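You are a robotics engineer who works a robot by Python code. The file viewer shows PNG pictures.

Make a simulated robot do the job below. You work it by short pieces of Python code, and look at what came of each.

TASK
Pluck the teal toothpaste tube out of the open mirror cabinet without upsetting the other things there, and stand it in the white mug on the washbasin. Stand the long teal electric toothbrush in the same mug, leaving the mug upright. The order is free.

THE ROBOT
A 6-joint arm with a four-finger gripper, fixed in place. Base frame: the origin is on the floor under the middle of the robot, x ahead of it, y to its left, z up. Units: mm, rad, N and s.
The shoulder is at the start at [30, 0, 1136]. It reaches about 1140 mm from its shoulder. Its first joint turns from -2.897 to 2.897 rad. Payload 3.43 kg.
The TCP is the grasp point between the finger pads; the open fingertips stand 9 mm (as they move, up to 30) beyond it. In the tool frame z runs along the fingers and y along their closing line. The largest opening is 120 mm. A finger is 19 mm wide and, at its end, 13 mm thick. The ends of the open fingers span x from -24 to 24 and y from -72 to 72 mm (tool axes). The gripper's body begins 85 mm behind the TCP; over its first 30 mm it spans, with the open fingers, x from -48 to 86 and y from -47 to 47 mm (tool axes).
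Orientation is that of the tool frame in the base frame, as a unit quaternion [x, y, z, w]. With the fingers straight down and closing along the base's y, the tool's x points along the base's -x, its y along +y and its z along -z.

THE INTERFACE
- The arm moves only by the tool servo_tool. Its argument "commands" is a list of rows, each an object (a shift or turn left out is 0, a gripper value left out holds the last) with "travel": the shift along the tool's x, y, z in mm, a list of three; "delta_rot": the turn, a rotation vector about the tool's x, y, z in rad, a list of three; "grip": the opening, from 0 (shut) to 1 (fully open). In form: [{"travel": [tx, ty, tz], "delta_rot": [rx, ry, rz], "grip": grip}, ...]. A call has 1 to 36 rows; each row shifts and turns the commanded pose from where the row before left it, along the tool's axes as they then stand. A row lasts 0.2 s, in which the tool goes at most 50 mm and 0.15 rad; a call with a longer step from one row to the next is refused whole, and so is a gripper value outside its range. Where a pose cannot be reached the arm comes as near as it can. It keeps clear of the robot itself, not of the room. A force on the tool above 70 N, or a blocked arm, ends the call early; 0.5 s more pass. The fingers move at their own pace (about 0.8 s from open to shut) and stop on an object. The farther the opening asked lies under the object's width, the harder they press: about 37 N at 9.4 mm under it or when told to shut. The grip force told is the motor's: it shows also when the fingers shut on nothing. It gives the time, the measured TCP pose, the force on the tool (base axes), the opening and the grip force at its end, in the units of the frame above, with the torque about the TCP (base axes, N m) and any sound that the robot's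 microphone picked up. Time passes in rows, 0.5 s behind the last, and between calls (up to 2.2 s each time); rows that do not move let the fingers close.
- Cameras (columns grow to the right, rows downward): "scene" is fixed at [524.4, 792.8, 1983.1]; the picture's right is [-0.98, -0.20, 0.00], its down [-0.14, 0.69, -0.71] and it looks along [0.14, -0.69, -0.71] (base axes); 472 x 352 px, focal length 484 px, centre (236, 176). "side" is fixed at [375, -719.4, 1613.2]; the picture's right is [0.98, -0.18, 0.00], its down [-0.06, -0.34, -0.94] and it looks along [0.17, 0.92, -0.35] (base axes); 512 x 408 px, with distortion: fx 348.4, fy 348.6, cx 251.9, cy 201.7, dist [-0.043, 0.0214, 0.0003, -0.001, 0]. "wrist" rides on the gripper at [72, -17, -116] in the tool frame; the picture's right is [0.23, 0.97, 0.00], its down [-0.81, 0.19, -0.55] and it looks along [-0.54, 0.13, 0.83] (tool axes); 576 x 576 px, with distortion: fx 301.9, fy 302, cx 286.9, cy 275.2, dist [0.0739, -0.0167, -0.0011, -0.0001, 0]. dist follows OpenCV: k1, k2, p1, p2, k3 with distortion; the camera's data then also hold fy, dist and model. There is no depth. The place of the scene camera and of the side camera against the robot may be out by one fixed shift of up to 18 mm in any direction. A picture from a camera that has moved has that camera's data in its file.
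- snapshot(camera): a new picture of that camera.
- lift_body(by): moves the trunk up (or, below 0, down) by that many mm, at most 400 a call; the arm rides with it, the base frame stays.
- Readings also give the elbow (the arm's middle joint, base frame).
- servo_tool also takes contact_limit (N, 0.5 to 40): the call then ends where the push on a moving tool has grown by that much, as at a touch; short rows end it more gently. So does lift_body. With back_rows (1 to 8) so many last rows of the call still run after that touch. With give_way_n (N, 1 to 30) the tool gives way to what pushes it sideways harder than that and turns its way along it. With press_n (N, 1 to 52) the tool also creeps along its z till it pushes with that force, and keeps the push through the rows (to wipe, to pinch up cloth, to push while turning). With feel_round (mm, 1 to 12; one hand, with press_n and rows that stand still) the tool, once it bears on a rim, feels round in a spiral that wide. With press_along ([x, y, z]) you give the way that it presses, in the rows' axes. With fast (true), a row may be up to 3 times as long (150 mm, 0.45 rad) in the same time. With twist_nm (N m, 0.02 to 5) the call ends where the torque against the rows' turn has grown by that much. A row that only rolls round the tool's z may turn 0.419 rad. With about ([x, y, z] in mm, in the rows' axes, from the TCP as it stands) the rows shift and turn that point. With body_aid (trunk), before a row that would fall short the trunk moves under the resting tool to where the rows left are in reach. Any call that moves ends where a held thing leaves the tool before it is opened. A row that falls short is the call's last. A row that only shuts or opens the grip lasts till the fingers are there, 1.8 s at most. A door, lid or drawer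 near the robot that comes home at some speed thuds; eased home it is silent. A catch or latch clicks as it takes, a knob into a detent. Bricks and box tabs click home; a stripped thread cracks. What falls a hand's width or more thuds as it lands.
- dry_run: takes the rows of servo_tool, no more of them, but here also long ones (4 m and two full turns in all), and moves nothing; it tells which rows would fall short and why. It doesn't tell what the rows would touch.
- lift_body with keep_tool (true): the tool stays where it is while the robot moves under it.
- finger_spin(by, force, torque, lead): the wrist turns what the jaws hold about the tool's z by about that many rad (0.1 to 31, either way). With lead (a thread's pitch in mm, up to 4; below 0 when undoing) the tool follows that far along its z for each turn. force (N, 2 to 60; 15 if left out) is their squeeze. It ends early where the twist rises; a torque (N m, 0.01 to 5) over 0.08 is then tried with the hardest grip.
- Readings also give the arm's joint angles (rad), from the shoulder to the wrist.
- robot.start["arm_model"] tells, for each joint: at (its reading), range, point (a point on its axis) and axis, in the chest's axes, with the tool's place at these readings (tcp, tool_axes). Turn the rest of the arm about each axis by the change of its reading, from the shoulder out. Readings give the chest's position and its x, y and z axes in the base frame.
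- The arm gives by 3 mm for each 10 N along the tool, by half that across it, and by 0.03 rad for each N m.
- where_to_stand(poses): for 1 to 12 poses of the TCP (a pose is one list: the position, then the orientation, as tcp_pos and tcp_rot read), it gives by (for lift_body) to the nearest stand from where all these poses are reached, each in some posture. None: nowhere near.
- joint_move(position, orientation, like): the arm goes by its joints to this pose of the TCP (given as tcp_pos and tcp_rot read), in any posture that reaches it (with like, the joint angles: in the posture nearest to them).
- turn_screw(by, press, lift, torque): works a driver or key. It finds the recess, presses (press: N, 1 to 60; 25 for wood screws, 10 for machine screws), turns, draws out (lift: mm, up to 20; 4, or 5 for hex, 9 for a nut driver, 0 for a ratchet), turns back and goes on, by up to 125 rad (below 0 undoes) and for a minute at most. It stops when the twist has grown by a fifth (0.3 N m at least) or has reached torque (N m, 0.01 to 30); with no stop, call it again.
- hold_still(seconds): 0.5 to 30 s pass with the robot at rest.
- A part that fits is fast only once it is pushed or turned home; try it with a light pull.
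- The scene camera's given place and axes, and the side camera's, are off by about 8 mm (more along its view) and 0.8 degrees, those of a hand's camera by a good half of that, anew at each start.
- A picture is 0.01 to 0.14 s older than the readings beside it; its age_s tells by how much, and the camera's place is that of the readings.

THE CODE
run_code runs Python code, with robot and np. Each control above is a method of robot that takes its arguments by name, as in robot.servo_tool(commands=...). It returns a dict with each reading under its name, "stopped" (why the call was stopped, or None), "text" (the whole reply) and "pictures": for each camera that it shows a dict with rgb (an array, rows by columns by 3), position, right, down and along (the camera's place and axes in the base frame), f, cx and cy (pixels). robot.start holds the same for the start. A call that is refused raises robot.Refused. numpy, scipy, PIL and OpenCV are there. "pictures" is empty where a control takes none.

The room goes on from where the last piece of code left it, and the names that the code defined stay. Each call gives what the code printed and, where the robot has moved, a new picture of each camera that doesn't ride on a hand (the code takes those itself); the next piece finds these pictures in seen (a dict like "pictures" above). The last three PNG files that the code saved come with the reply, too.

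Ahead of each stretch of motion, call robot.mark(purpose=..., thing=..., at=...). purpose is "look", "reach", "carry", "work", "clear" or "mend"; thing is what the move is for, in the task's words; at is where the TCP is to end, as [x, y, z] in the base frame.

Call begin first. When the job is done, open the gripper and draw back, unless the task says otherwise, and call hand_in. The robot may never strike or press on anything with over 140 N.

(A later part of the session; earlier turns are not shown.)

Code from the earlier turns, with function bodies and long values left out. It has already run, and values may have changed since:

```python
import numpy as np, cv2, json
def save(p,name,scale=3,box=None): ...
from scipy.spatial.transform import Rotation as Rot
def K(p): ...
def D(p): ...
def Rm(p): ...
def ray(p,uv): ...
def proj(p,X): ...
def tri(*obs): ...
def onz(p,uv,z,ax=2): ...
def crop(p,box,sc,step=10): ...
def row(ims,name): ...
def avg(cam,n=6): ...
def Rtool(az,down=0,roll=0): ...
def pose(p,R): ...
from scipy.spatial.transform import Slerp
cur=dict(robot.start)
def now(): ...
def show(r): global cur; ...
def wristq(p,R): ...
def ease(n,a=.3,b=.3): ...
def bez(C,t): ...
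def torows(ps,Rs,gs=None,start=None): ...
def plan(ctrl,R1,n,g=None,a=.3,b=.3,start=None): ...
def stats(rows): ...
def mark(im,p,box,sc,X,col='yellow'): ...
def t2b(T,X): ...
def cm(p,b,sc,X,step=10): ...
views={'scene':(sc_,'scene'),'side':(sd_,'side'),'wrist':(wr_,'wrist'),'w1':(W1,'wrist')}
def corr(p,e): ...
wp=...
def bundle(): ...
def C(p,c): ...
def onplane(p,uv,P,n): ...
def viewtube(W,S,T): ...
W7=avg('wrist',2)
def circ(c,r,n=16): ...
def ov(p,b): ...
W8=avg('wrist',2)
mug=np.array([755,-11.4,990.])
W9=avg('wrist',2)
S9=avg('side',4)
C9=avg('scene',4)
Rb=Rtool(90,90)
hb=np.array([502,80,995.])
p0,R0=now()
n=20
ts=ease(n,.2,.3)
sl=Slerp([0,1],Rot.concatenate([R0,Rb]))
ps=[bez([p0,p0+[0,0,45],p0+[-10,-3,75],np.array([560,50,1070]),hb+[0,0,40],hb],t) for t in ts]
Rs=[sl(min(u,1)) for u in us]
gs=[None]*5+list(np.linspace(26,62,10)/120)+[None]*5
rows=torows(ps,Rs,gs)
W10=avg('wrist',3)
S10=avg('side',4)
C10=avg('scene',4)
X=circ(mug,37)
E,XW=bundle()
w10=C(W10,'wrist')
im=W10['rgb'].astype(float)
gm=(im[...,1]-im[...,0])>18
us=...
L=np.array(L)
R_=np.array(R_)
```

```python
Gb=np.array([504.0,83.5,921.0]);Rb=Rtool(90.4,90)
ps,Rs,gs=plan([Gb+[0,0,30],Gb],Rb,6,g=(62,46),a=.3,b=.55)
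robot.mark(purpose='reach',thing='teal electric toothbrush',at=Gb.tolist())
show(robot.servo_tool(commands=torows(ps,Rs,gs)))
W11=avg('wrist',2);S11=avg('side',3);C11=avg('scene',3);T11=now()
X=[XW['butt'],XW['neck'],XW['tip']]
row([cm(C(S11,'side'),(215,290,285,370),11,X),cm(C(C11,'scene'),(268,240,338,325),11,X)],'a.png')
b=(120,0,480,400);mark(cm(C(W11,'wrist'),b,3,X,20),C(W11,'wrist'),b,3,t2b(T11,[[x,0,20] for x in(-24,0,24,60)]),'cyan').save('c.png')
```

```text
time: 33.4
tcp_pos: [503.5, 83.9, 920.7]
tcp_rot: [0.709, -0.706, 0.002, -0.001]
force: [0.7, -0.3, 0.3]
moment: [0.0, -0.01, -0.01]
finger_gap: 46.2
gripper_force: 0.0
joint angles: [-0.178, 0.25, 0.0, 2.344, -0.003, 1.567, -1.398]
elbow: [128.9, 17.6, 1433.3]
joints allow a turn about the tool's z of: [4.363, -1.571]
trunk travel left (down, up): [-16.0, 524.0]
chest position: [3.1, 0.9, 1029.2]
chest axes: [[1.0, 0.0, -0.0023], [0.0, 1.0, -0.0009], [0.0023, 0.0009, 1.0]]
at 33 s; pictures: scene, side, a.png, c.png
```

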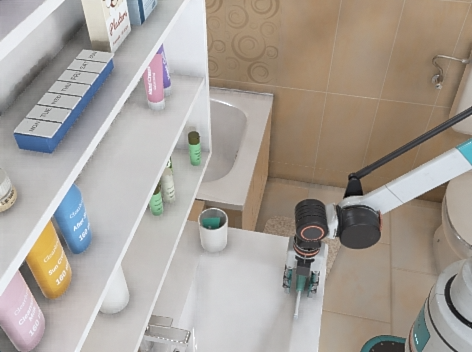

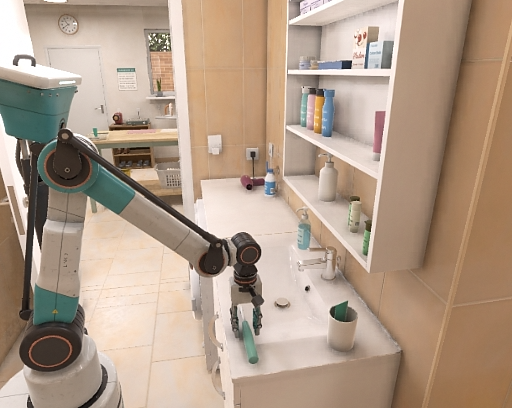

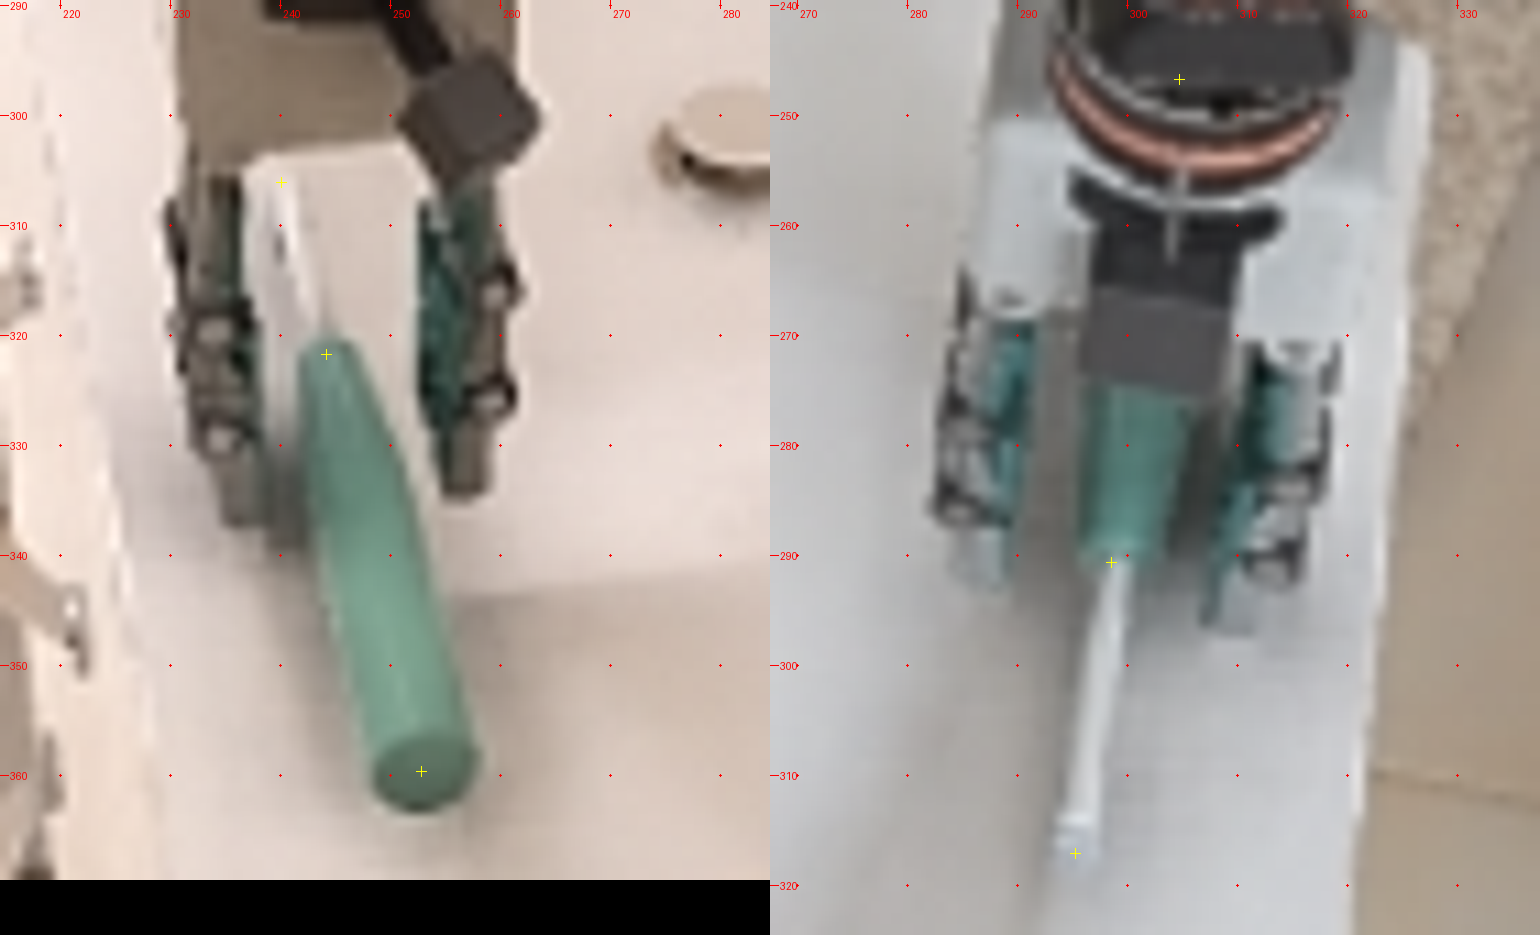

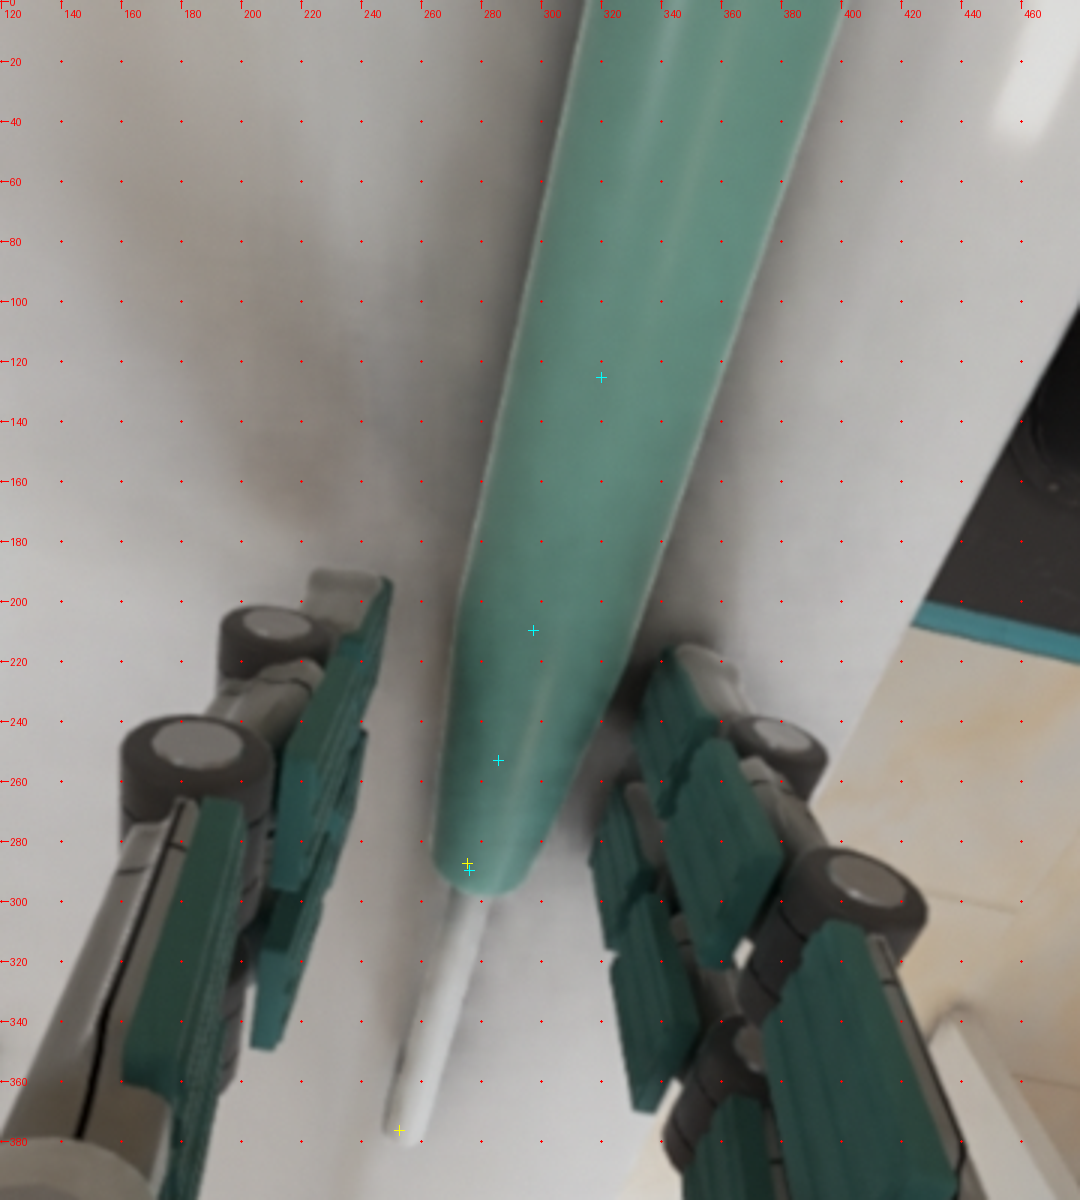

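```python
show(robot.servo_tool(commands=[{'travel':[0.5,1.6,0],'grip':36/120},{'grip':0.0}]))
W12=avg('wrist',1);T12=now()
if 19<cur['finger_gap']<30:
    up=T12[0]+[3,0,28]
    robot.mark(purpose='carry',thing='teal electric toothbrush',at=up.tolist())
    ps,Rs,gs=plan([up],Rb,3,a=.5,b=.3)
    show(robot.servo_tool(commands=torows(ps,Rs,gs)))
W13=avg('wrist',2);S13=avg('side',3);C13=avg('scene',3);T13=now()
row([crop(W12,(200,0,440,400),3,20),crop(W13,(200,0,440,400),3,20)],'c.png')
row([crop(S13,(215,285,285,365),11),crop(C13,(268,235,338,320),11)],'a.png')
```

```text
time: 34.4
tcp_pos: [500.5, 84.9, 920.5]
tcp_rot: [0.708, -0.706, 0.002, 0.002]
force: [-1.3, -0.2, 1.6]
moment: [-0.05, 0.01, -0.06]
finger_gap: 26.1
gripper_force: 36.6
joint angles: [-0.18, 0.25, 0.0, 2.346, -0.007, 1.571, -1.395]
elbow: [128.9, 17.6, 1433.3]
joints allow a turn about the tool's z of: [4.363, -1.571]
trunk travel left (down, up): [-16.0, 524.0]
chest position: [3.1, 0.8, 1029.2]
chest axes: [[1.0, 0.0, -0.0022], [0.0, 1.0, -0.0009], [0.0022, 0.0009, 1.0]]
time: 35.5
tcp_pos: [506.3, 83.6, 947.3]
tcp_rot: [0.712, -0.702, -0.002, 0.0]
force: [-0.1, 0.3, -1.5]
moment: [0.03, 0.01, -0.03]
finger_gap: 26.1
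gripper_force: 36.2
joint angles: [-0.173, 0.206, 0.0, 2.262, 0.005, 1.573, -1.412]
elbow: [110.7, 15.7, 1437.9]
joints allow a turn about the tool's z of: [4.363, -1.571]
trunk travel left (down, up): [-16.0, 524.0]
chest position: [3.3, 0.9, 1029.1]
chest axes: [[1.0, 0.0, -0.0024], [0.0, 1.0, -0.0009], [0.0024, 0.0009, 1.0]]
at 35 s; pictures: scene, side, c.png, a.png
```

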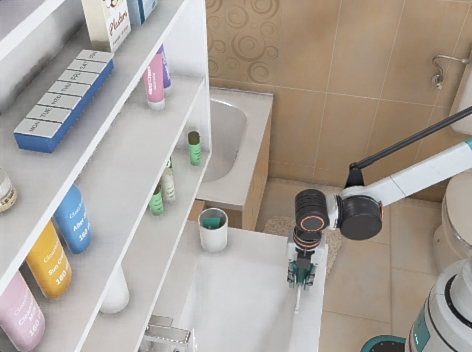

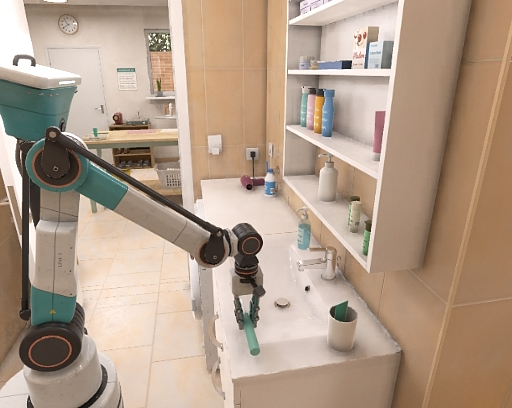

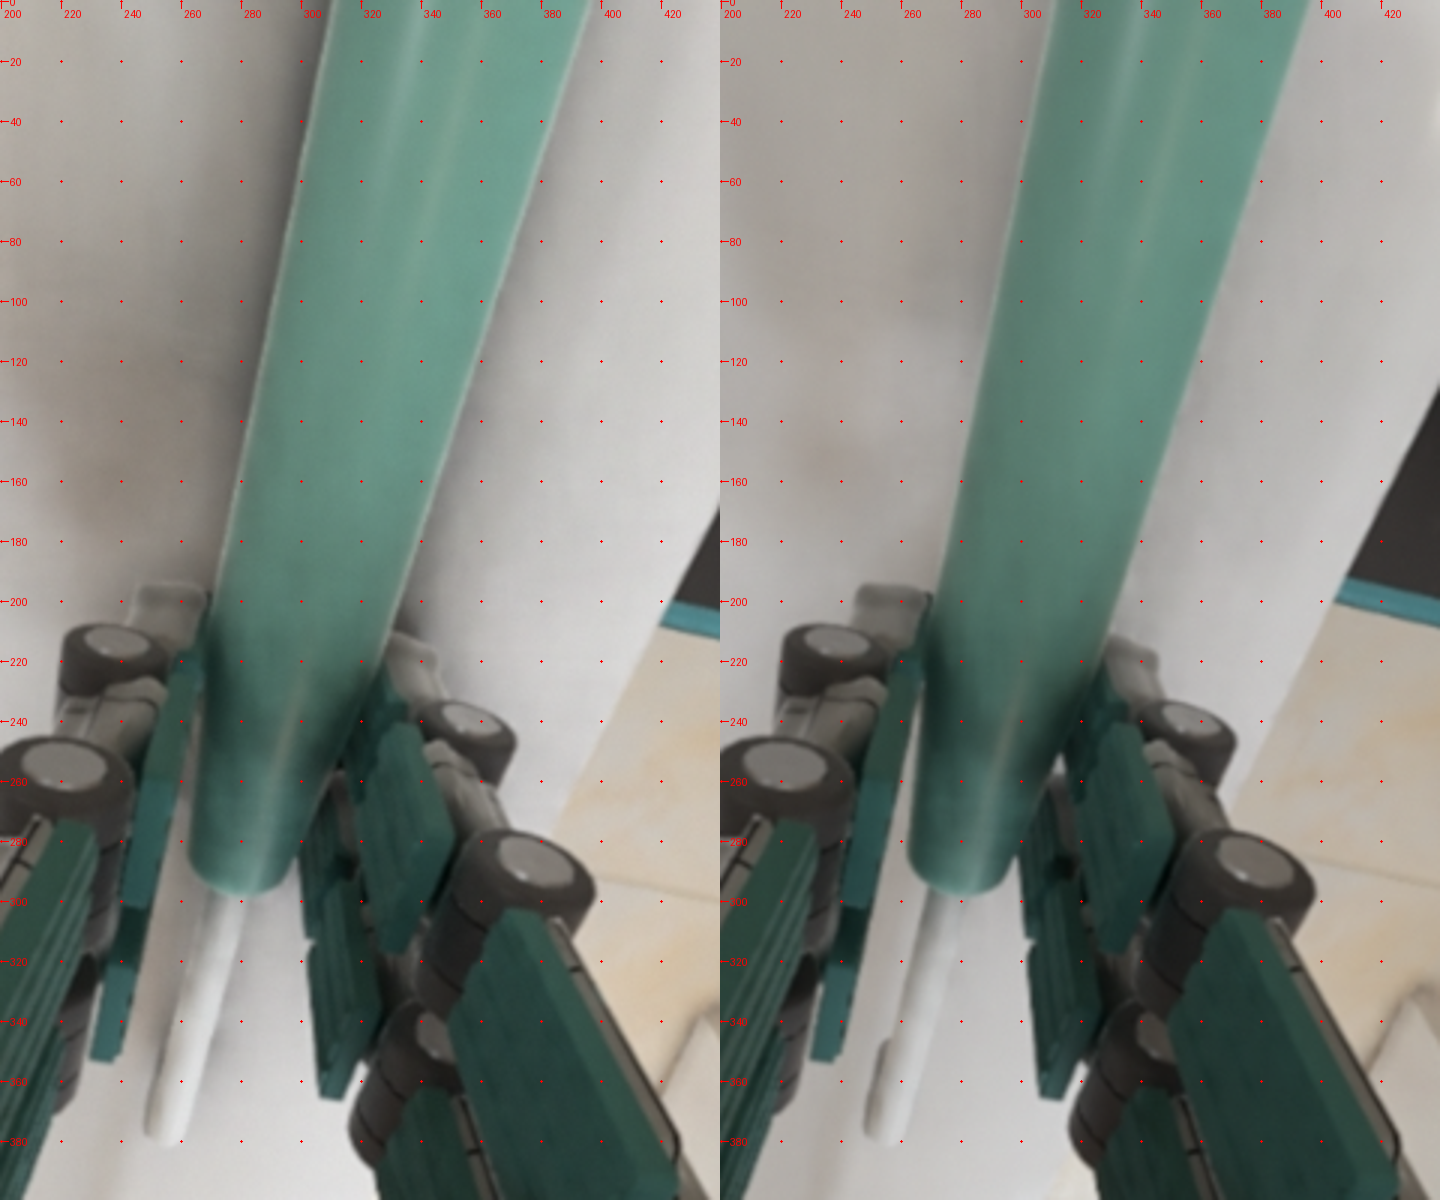

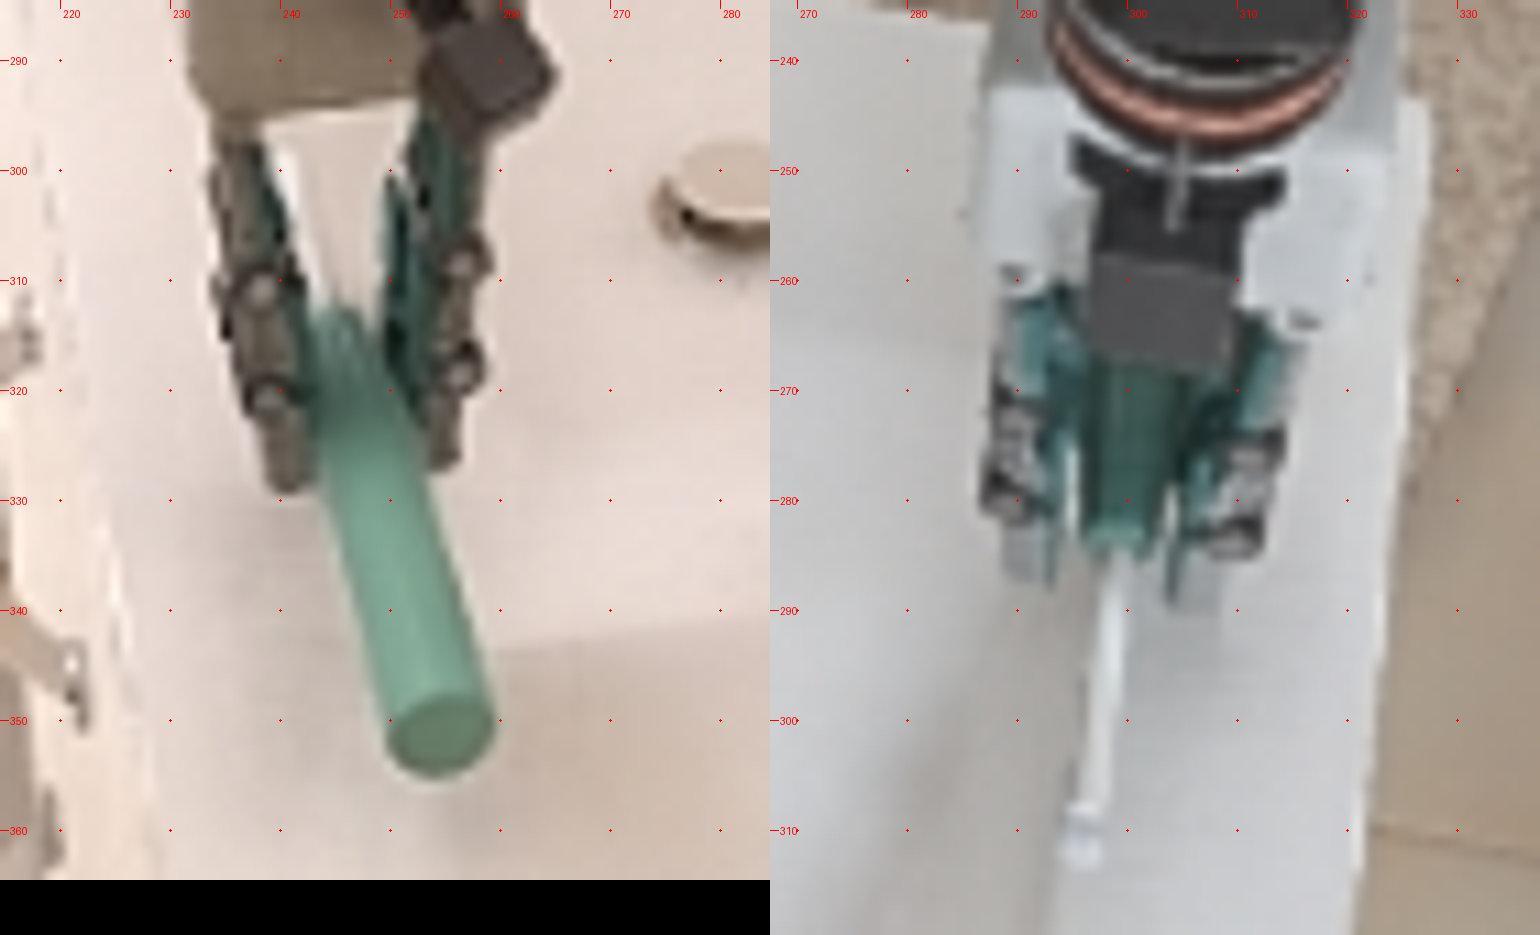

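```python
s13,c13=C(S13,'side'),C(C13,'scene')
butt_t=np.array([124.0,0,20.8]);tip_t=np.array([-95.5,0,18.0])
print(proj(s13,t2b(T13,[butt_t,tip_t])),proj(c13,t2b(T13,[tip_t])),proj(C(W13,'wrist'),t2b(T13,[tip_t,[-21,0,19],[100,0,20.5]])))
Rv=Rtool(76,0.7);print('axis',Rv.apply(tip_t-butt_t))
Rh=Rot.from_rotvec([0,-np.radians(9),0])*Rv
spot=np.array([752.5,-29.0,0])
hv=spot+[-2,0,1004]-Rh.apply(butt_t);p0=now()[0]
ps,Rs,gs=plan([p0+[8,-5,90],np.array([570,-10,1135]),hv+[-45,-5,22],hv],Rh,17,a=.2,b=.35)
for p,R in zip(ps,Rs):print(p.round(0),'butt',(p+R.apply(butt_t)).round(0),'tip',(p+R.apply(tip_t)).round(0),'fing',(p+R.apply([-27,-31,20])).round(0),*wristq(p,R))
rows=torows(ps,Rs,gs);stats(rows)
def descent(T,zend,n):
    b0=t2b(T,butt_t);ts=ease(n,.25,.4);sl=Slerp([0,1],Rot.concatenate([T[1],Rv]));P=[];Q=[]
    for t in ts:
        u=min(1,t/.7);u=1-(1-u)**1.5;R=sl(u);b=np.r_[b0[:2]+(spot[:2]-b0[:2])*u,b0[2]+(zend-b0[2])*t];P.append(b-R.apply(butt_t));Q.append(R)
    return P,Q
P,Q=descent((hv,Rh),899,10)
for p,R in zip(P,Q):print(p.round(0),'butt',(p+R.apply(butt_t)).round(0),'tip',(p+R.apply(tip_t)).round(0),'fing',(p+R.apply([-27,-31,20])).round(0),*wristq(p,R))
print(robot.dry_run(commands=rows+torows(P,Q,start=(hv,Rh))+[{'travel':[-5,0,-30]}]*2)['text'])
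```

```text
[[254.3052536  351.58028307]
 [240.49529011 299.27436382]] [[295.65161124 311.22487159]] [[255.40995801 371.77112321]
 [279.02995457 283.93310105]
 [358.32744481 -12.93109984]]
axis [ -0.02858533  -0.11464951 219.51782624]
[507.  83. 953.] butt [509. -40. 929.] tip [506. 179. 938.] fing [538. 111. 934.] [ 506.   76. 1196.] [-0.16  0.03  1.56 -1.43]
[509.  80. 970.] butt [511. -41. 937.] tip [509. 177. 962.] fing [541. 110. 954.] [ 505.   56. 1212.] [-0.12  0.1   1.54 -1.46]
[515.  74. 994.] butt [517. -43. 948.] tip [515. 171. 996.] fing [547. 104. 981.] [ 506.   24. 1232.] [-0.05  0.2   1.52 -1.53]
[ 525.   63. 1020.] butt [527. -48. 961.] tip [ 525.  159. 1033.] fing [ 557.   94. 1011.] [ 510.  -14. 1250.] [ 0.03  0.32  1.52 -1.6 ]
[ 537.   50. 1043.] butt [540. -54. 972.] tip [ 538.  144. 1067.] fing [ 569.   82. 1039.] [ 517.  -52. 1263.] [ 0.11  0.44  1.53 -1.68]
[ 552.   35. 1065.] butt [556. -59. 983.] tip [ 553.  126. 1100.] fing [ 585.   67. 1066.] [ 526.  -91. 1271.] [ 0.18  0.56  1.56 -1.74]
[ 570.   20. 1085.] butt [575. -64. 992.] tip [ 570.  107. 1129.] fing [ 602.   52. 1089.] [ 538. -129. 1274.] [ 0.25  0.68  1.6  -1.79]
[ 589.    5. 1101.] butt [596. -68. 999.] tip [ 589.   86. 1155.] fing [ 622.   36. 1110.] [ 553. -164. 1271.] [ 0.3   0.79  1.64 -1.82]
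[ 610.   -8. 1114.] butt [ 619.  -70. 1005.] tip [ 609.   65. 1178.] fing [ 643.   21. 1127.] [ 569. -196. 1263.] [ 0.35  0.91  1.68 -1.83]
[ 632.  -21. 1124.] butt [ 643.  -70. 1009.] tip [ 630.   45. 1195.] fing [ 664.    6. 1141.] [ 587. -224. 1249.] [ 0.38  1.02  1.71 -1.83]
[ 654.  -32. 1131.] butt [ 668.  -67. 1011.] tip [ 650.   26. 1209.] fing [ 686.   -7. 1151.] [ 605. -248. 1230.] [ 0.41  1.14  1.74 -1.82]
[ 676.  -40. 1134.] butt [ 692.  -61. 1011.] tip [ 670.    8. 1218.] fing [ 707.  -18. 1158.] [ 623. -265. 1207.] [ 0.42  1.26  1.75 -1.8 ]
[ 694.  -45. 1134.] butt [ 713.  -53. 1010.] tip [ 688.   -6. 1223.] fing [ 726.  -26. 1161.] [ 640. -277. 1182.] [ 0.43  1.37  1.76 -1.77]
[ 709.  -47. 1132.] butt [ 730.  -45. 1008.] tip [ 701.  -17. 1224.] fing [ 740.  -31. 1161.] [ 652. -282. 1157.] [ 0.43  1.46  1.76 -1.75]
[ 719.  -48. 1129.] butt [ 742.  -37. 1006.] tip [ 710.  -24. 1223.] fing [ 750.  -34. 1160.] [ 661. -284. 1137.] [ 0.42  1.54  1.75 -1.73]
[ 725.  -48. 1127.] butt [ 748.  -31. 1004.] tip [ 715.  -28. 1221.] fing [ 755.  -35. 1158.] [ 666. -284. 1124.] [ 0.42  1.58  1.75 -1.72]
[ 726.  -48. 1126.] butt [ 750.  -29. 1004.] tip [ 716.  -29. 1221.] fing [ 757.  -35. 1158.] [ 668. -283. 1120.] [ 0.42  1.6   1.75 -1.72]
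17 rows; max 30.2 0.117
[ 728.  -48. 1122.] butt [ 751.  -29. 1000.] tip [ 719.  -29. 1217.] fing [ 759.  -35. 1154.] [ 670. -283. 1117.] [ 0.42  1.59  1.74 -1.71]
[ 733.  -48. 1112.] butt [751. -29. 989.] tip [ 727.  -29. 1207.] fing [ 764.  -35. 1142.] [ 674. -283. 1108.] [ 0.41  1.59  1.74 -1.68]
[ 738.  -48. 1099.] butt [752. -29. 975.] tip [ 735.  -29. 1194.] fing [ 771.  -35. 1128.] [ 679. -283. 1097.] [ 0.41  1.58  1.74 -1.64]
[ 742.  -48. 1085.] butt [752. -29. 962.] tip [ 742.  -29. 1181.] fing [ 776.  -35. 1114.] [ 683. -283. 1086.] [ 0.41  1.57  1.74 -1.61]
[ 745.  -48. 1072.] butt [752. -29. 948.] tip [ 748.  -29. 1167.] fing [ 780.  -35. 1099.] [ 687. -283. 1074.] [ 0.41  1.56  1.73 -1.59]
[ 748.  -48. 1058.] butt [752. -29. 934.] tip [ 752.  -29. 1154.] fing [ 783.  -35. 1085.] [ 689. -283. 1061.] [ 0.41  1.56  1.73 -1.57]
[ 748.  -48. 1045.] butt [752. -29. 921.] tip [ 752.  -29. 1140.] fing [ 783.  -35. 1072.] [ 689. -283. 1048.] [ 0.41  1.56  1.73 -1.57]
[ 748.  -48. 1033.] butt [752. -29. 909.] tip [ 752.  -29. 1129.] fing [ 783.  -35. 1060.] [ 689. -283. 1036.] [ 0.41  1.56  1.73 -1.57]
[ 748.  -48. 1026.] butt [752. -29. 902.] tip [ 752.  -29. 1121.] fing [ 783.  -35. 1053.] [ 689. -283. 1029.] [ 0.41  1.56  1.73 -1.57]
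[ 748.  -48. 1023.] butt [752. -29. 899.] tip [ 752.  -29. 1119.] fing [ 783.  -35. 1050.] [ 689. -283. 1026.] [ 0.41  1.56  1.73 -1.57]
every row is in reach
at 35 s; pictures: scene, side
```

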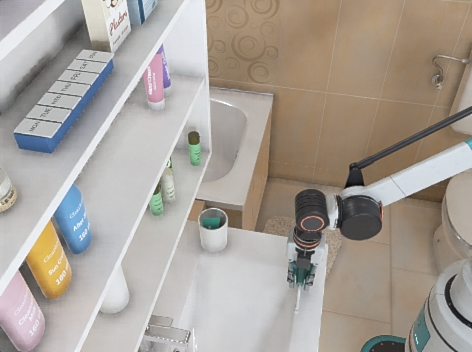

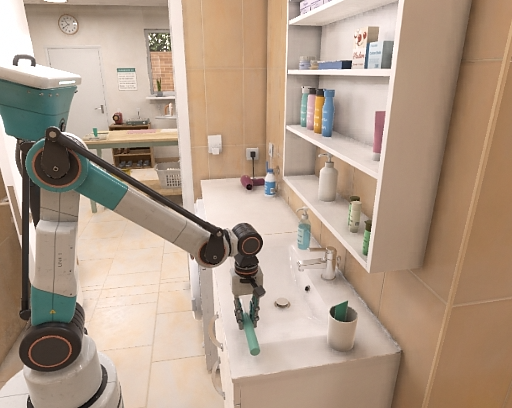

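```python
robot.mark(purpose='carry',thing='teal electric toothbrush',at=hv.tolist())
show(robot.servo_tool(commands=rows));print(hv)
W14=avg('wrist',2);S14=avg('side',4);C14=avg('scene',4);T14=now()
mug=XW['mugtop'].copy();print(t2b(T14,butt_t))
ring=[butt_t+[0,13*np.cos(a),13*np.sin(a)] for a in np.arange(8)*np.pi/4]
X=circ(mug,37)+list(t2b(T14,ring))
row([cm(C(S14,'side'),(305,275,375,360),11,X),cm(C(C14,'scene'),(185,170,255,255),11,X)],'a.png')
row([crop(W13,(200,0,440,400),2,20),crop(W14,(0,0,576,400),2,20)],'c.png')
```

```text
time: 39.6
tcp_pos: [724.8, -50.7, 1127.5]
tcp_rot: [-0.472, 0.516, 0.397, 0.595]
force: [-0.7, -0.2, -0.5]
moment: [0.01, -0.02, -0.02]
finger_gap: 26.1
gripper_force: 36.9
joint angles: [0.424, 0.728, 0.0, 2.168, 1.593, 1.754, -1.723]
elbow: [284.7, -113.4, 1340.4]
joints allow a turn about the tool's z of: [4.712, -1.222]
trunk travel left (down, up): [-16.0, 524.0]
chest position: [2.8, -0.5, 1030.2]
chest axes: [[1.0, 0.0, -0.0036], [0.0, 1.0, 0.0006], [0.0036, -0.0006, 1.0]]
[ 726.45614668  -47.71073605 1125.98541501]
[ 748.72578762  -32.32717209 1005.44003162]
at 40 s; pictures: scene, side, a.png, c.png
```

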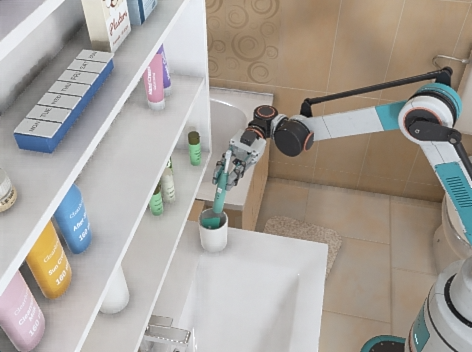

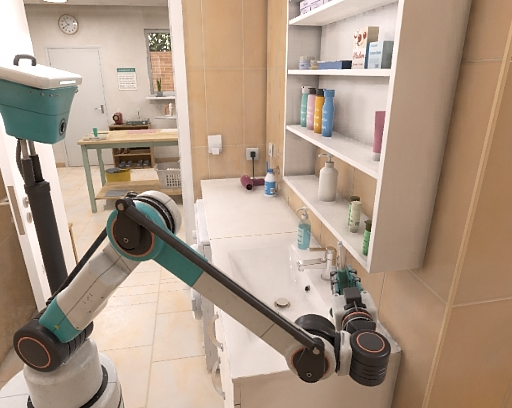

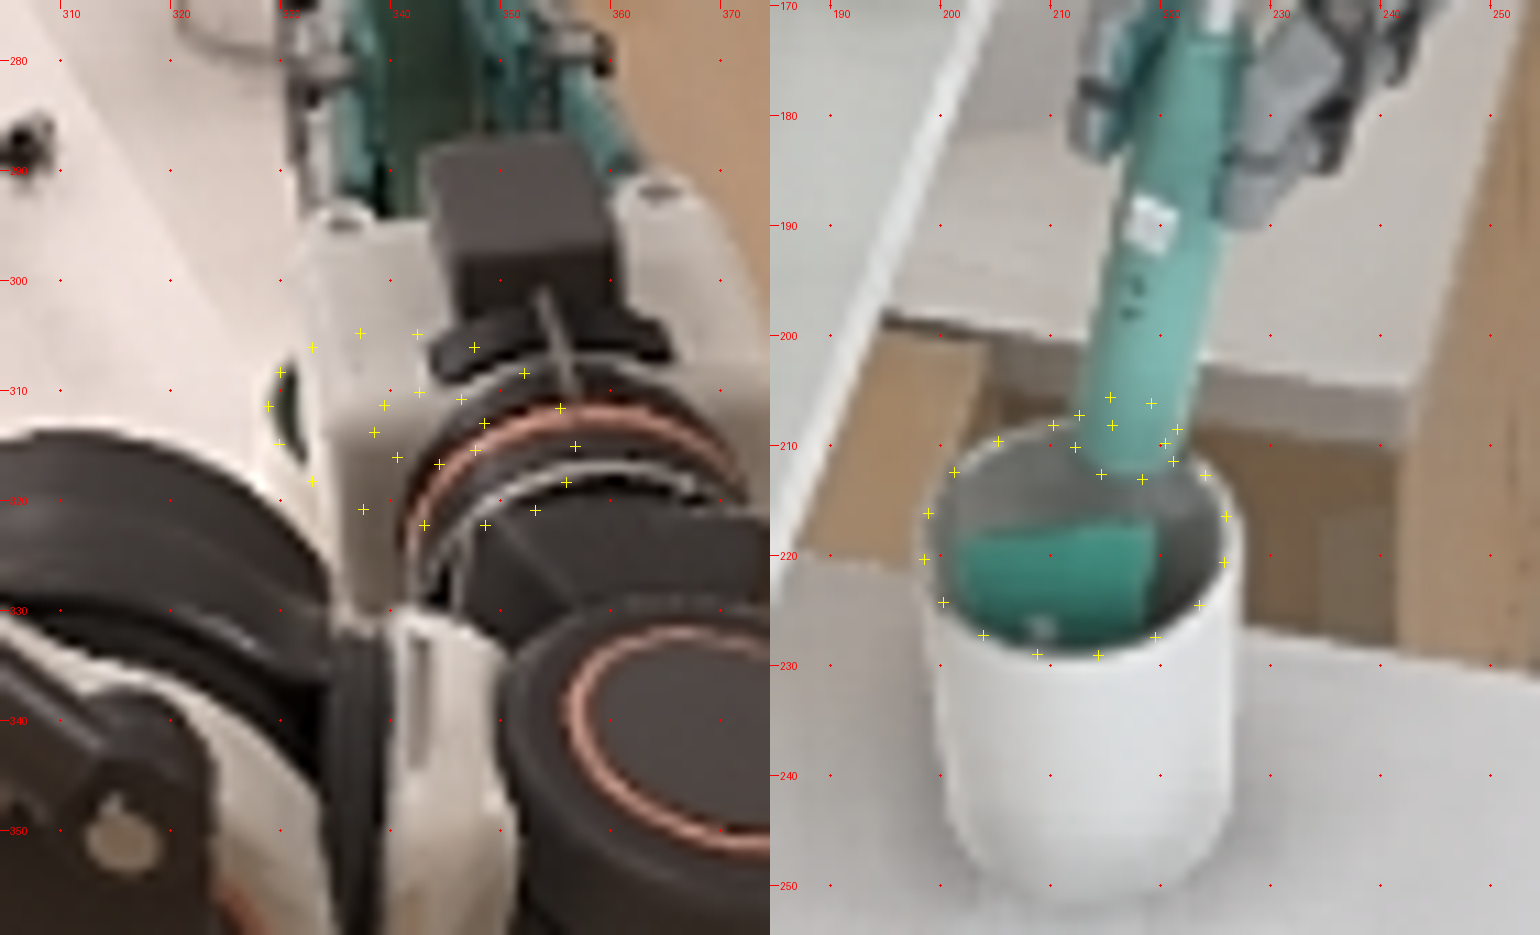

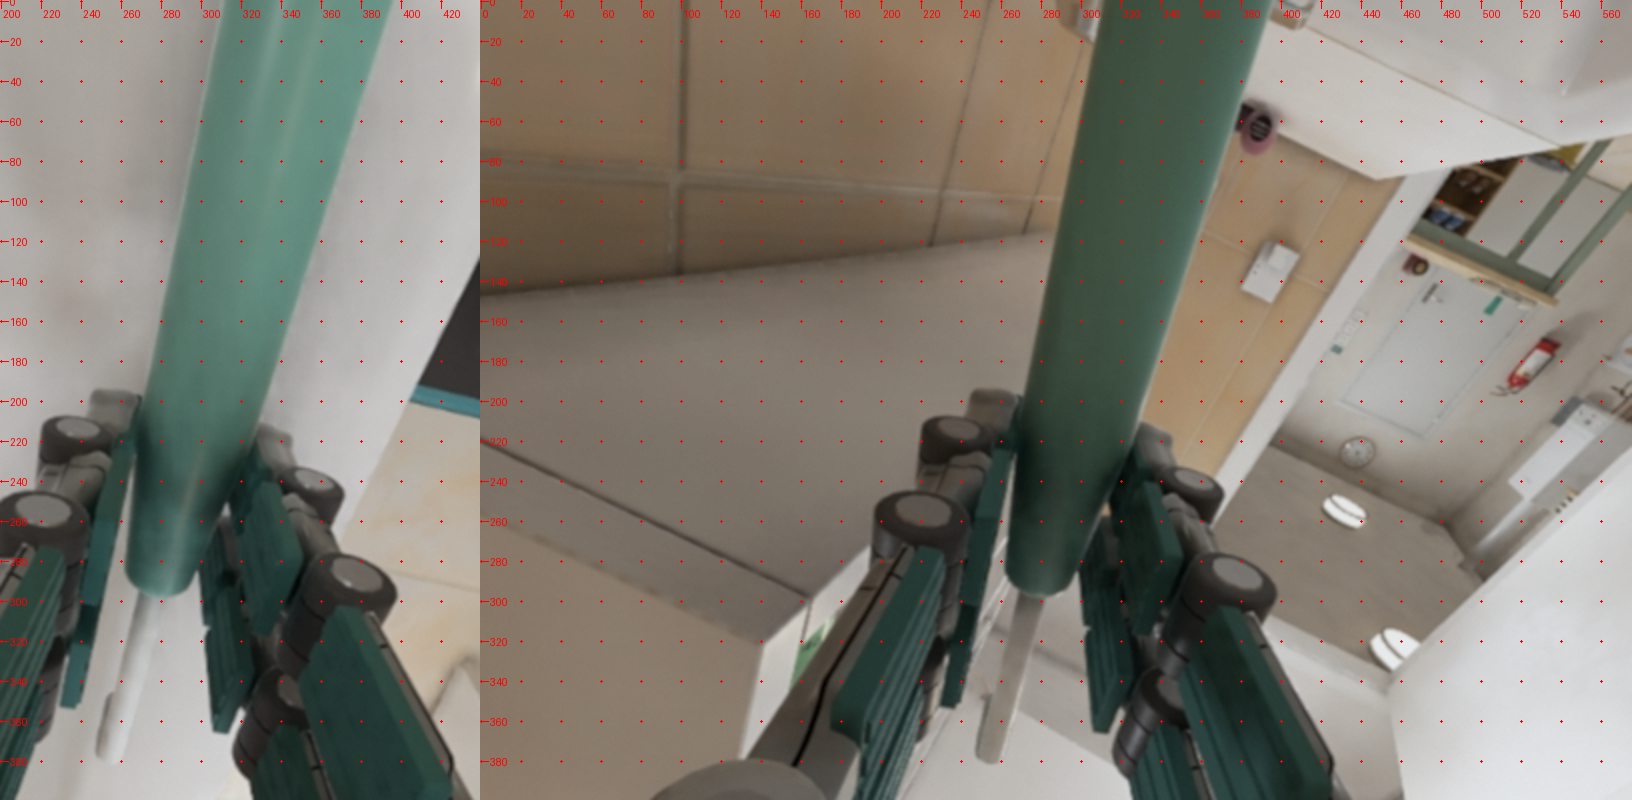

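```python
spot=np.array([753.0,-28.3,0]);b0=t2b(T14,butt_t);sl=Slerp([0,1],Rot.concatenate([T14[1],Rv]));P=[];Q=[]
for t in np.linspace(0,1,13)[1:]:
    u=min(1,t/.7);u=1-(1-u)**1.4;R=sl(u);k=min(1,t/.12)
    b=np.r_[b0[:2]+(spot[:2]-b0[:2])*k,b0[2]+(900-b0[2])*t];P.append(b-R.apply(butt_t));Q.append(R)
print([(p+R.apply([-27,-31,20])).round(0) for p,R in zip(P[:3],Q[:3])])
robot.mark(purpose='carry',thing='teal electric toothbrush',at=P[-1].tolist())
show(robot.servo_tool(commands=torows(P,Q),contact_limit=4));print(P[-1])
W15=avg('wrist',2);S15=avg('side',2);C15=avg('scene',4);T15=now();print(t2b(T15,[butt_t,tip_t]))
cm(C(C15,'scene'),(180,160,260,260),11,circ(mug,37)).save('a.png')
cm(C(W15,'wrist'),(100,0,500,400),3,circ(mug,39,36),20).save('c.png')
```

```text
[array([ 762.,  -36., 1150.]), array([ 767.,  -34., 1141.]), array([ 771.,  -35., 1132.])]
time: 44.3
tcp_pos: [749.3, -44.7, 1024.1]
tcp_rot: [-0.436, 0.558, 0.432, 0.559]
force: [-0.8, -0.5, -0.9]
moment: [-0.02, -0.02, 0.0]
finger_gap: 26.1
gripper_force: 36.5
joint angles: [0.403, 0.909, 0.0, 2.307, 1.569, 1.726, -1.58]
elbow: [331.0, -127.7, 1287.1]
joints allow a turn about the tool's z of: [4.538, -1.396]
trunk travel left (down, up): [-16.0, 524.0]
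chest position: [3.2, -0.5, 1030.2]
chest axes: [[1.0, 0.0, -0.004], [0.0, 1.0, 0.0006], [0.004, -0.0006, 1.0]]
[ 748.33488955  -47.01073605 1024.24485946]
[[ 755.00632393  -24.99068776  900.05315047]
 [ 753.30800598  -26.91416899 1119.55601135]]
at 44 s; pictures: scene, side, a.png, c.png
```

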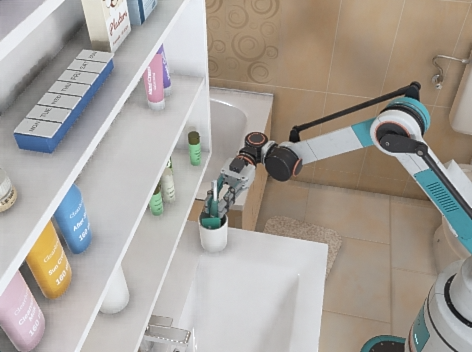

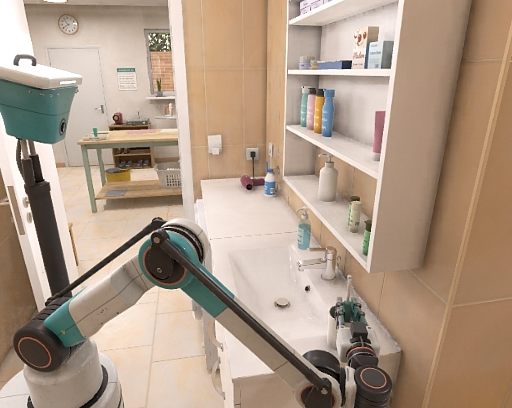

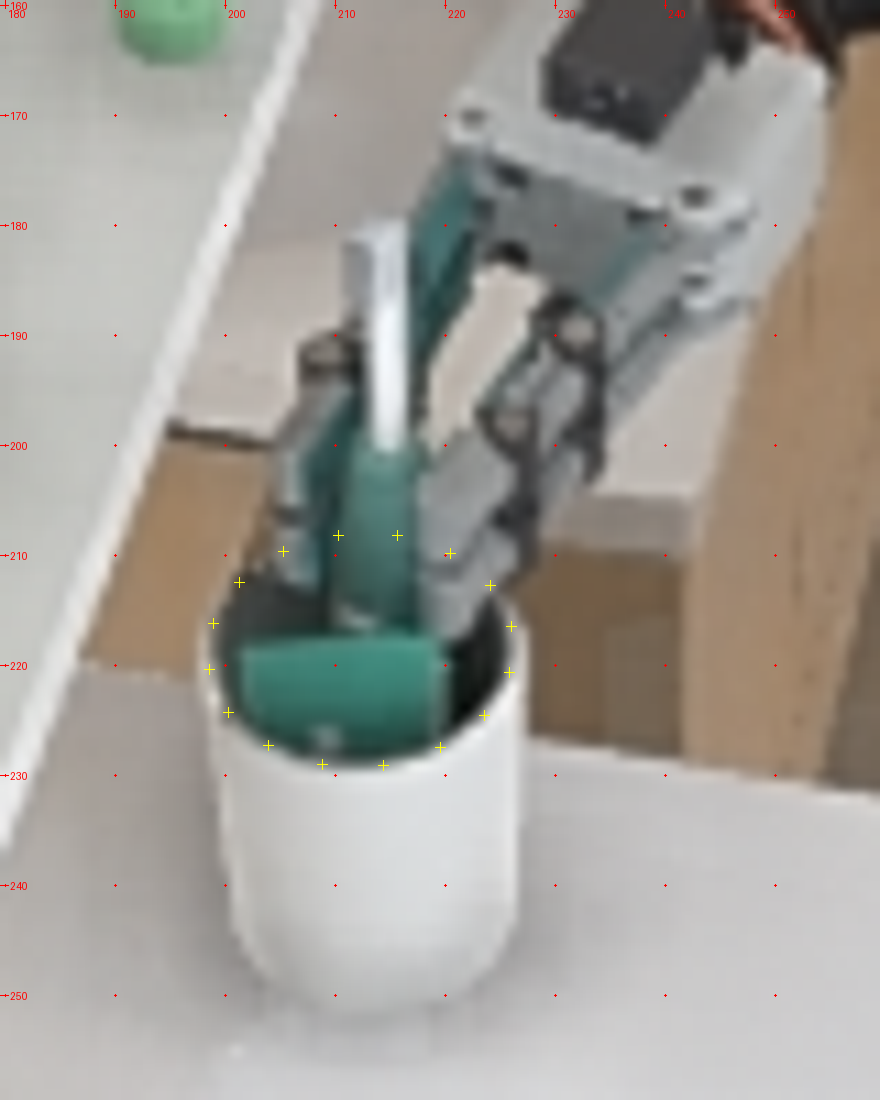

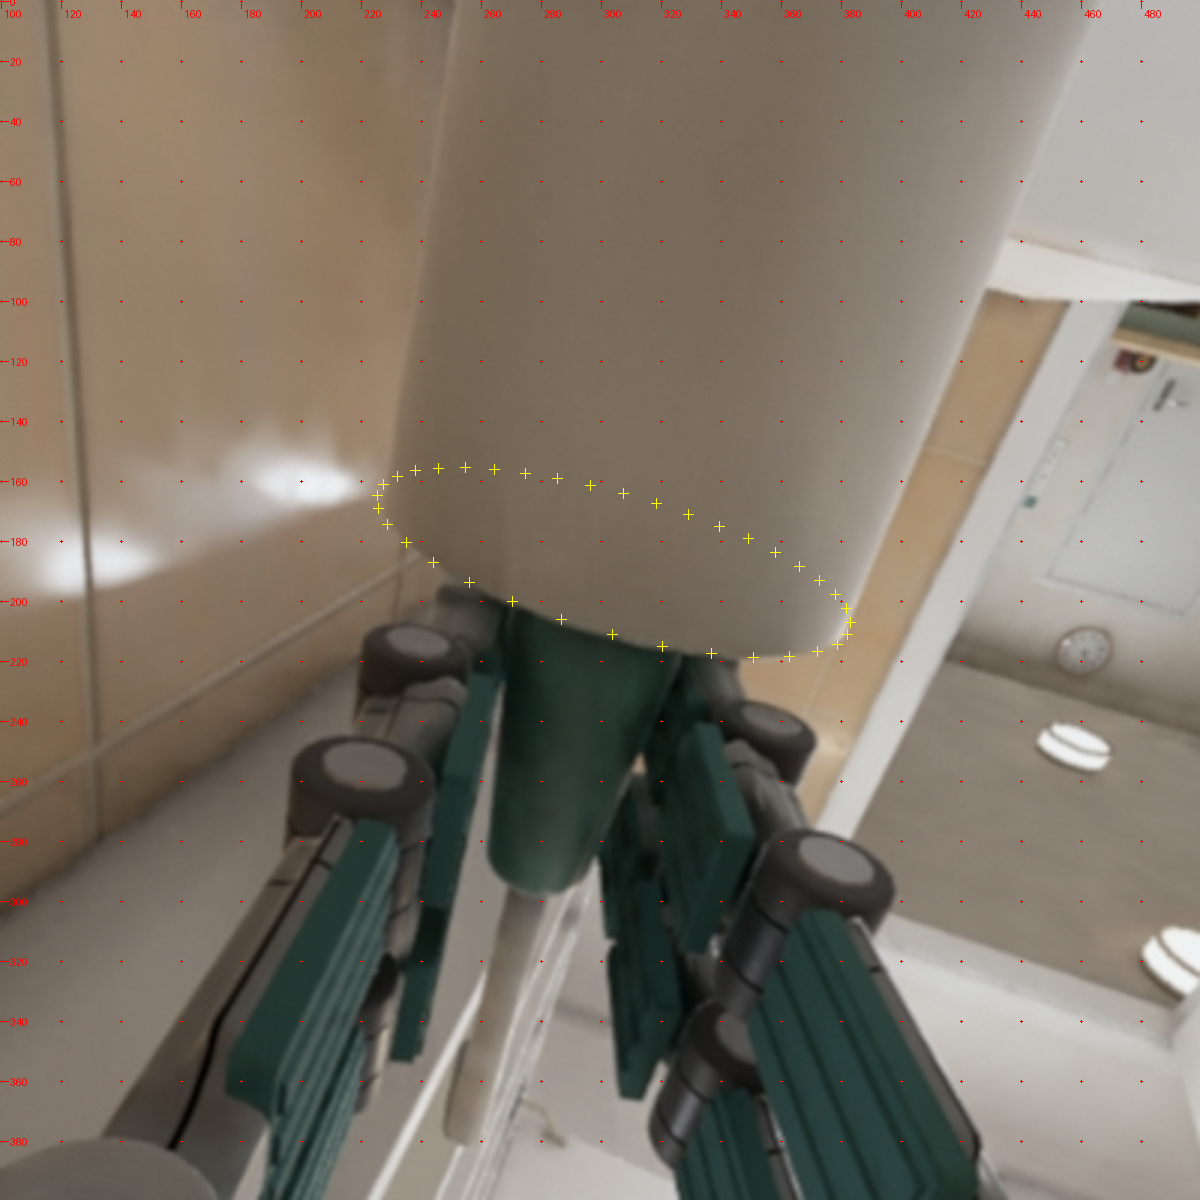

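```python
robot.mark(purpose='clear',thing='teal electric toothbrush',at=t2b(T15,[2,0,-2]).tolist())
show(robot.servo_tool(commands=[{'travel':[2,0,-2]},{'grip':30/120},{'grip':35/120}]))
W16=avg('wrist',2);C16=avg('scene',4);T16=now()
cm(C(C16,'scene'),(180,160,260,260),11,circ(mug,37)).save('a.png')
cm(C(W16,'wrist'),(100,0,500,400),3,circ(mug,39,36),20).save('c.png')
```

```text
time: 45.6
tcp_pos: [747.1, -47.0, 1022.3]
tcp_rot: [-0.436, 0.558, 0.433, 0.558]
force: [-0.6, 0.1, -0.2]
mean force: [-0.17, -0.01, -0.22]
moment: [0.01, 0.01, 0.0]
finger_gap: 34.6
gripper_force: 0.1
joint angles: [0.407, 0.911, 0.0, 2.313, 1.569, 1.73, -1.578]
elbow: [333.0, -130.4, 1282.2]
joints allow a turn about the tool's z of: [4.538, -1.396]
trunk travel left (down, up): [-16.0, 524.0]
chest position: [2.9, -0.5, 1030.2]
chest axes: [[1.0, 0.0, -0.0037], [0.0, 1.0, 0.0006], [0.0037, -0.0006, 1.0]]
at 46 s; pictures: scene, side, a.png, c.png
```

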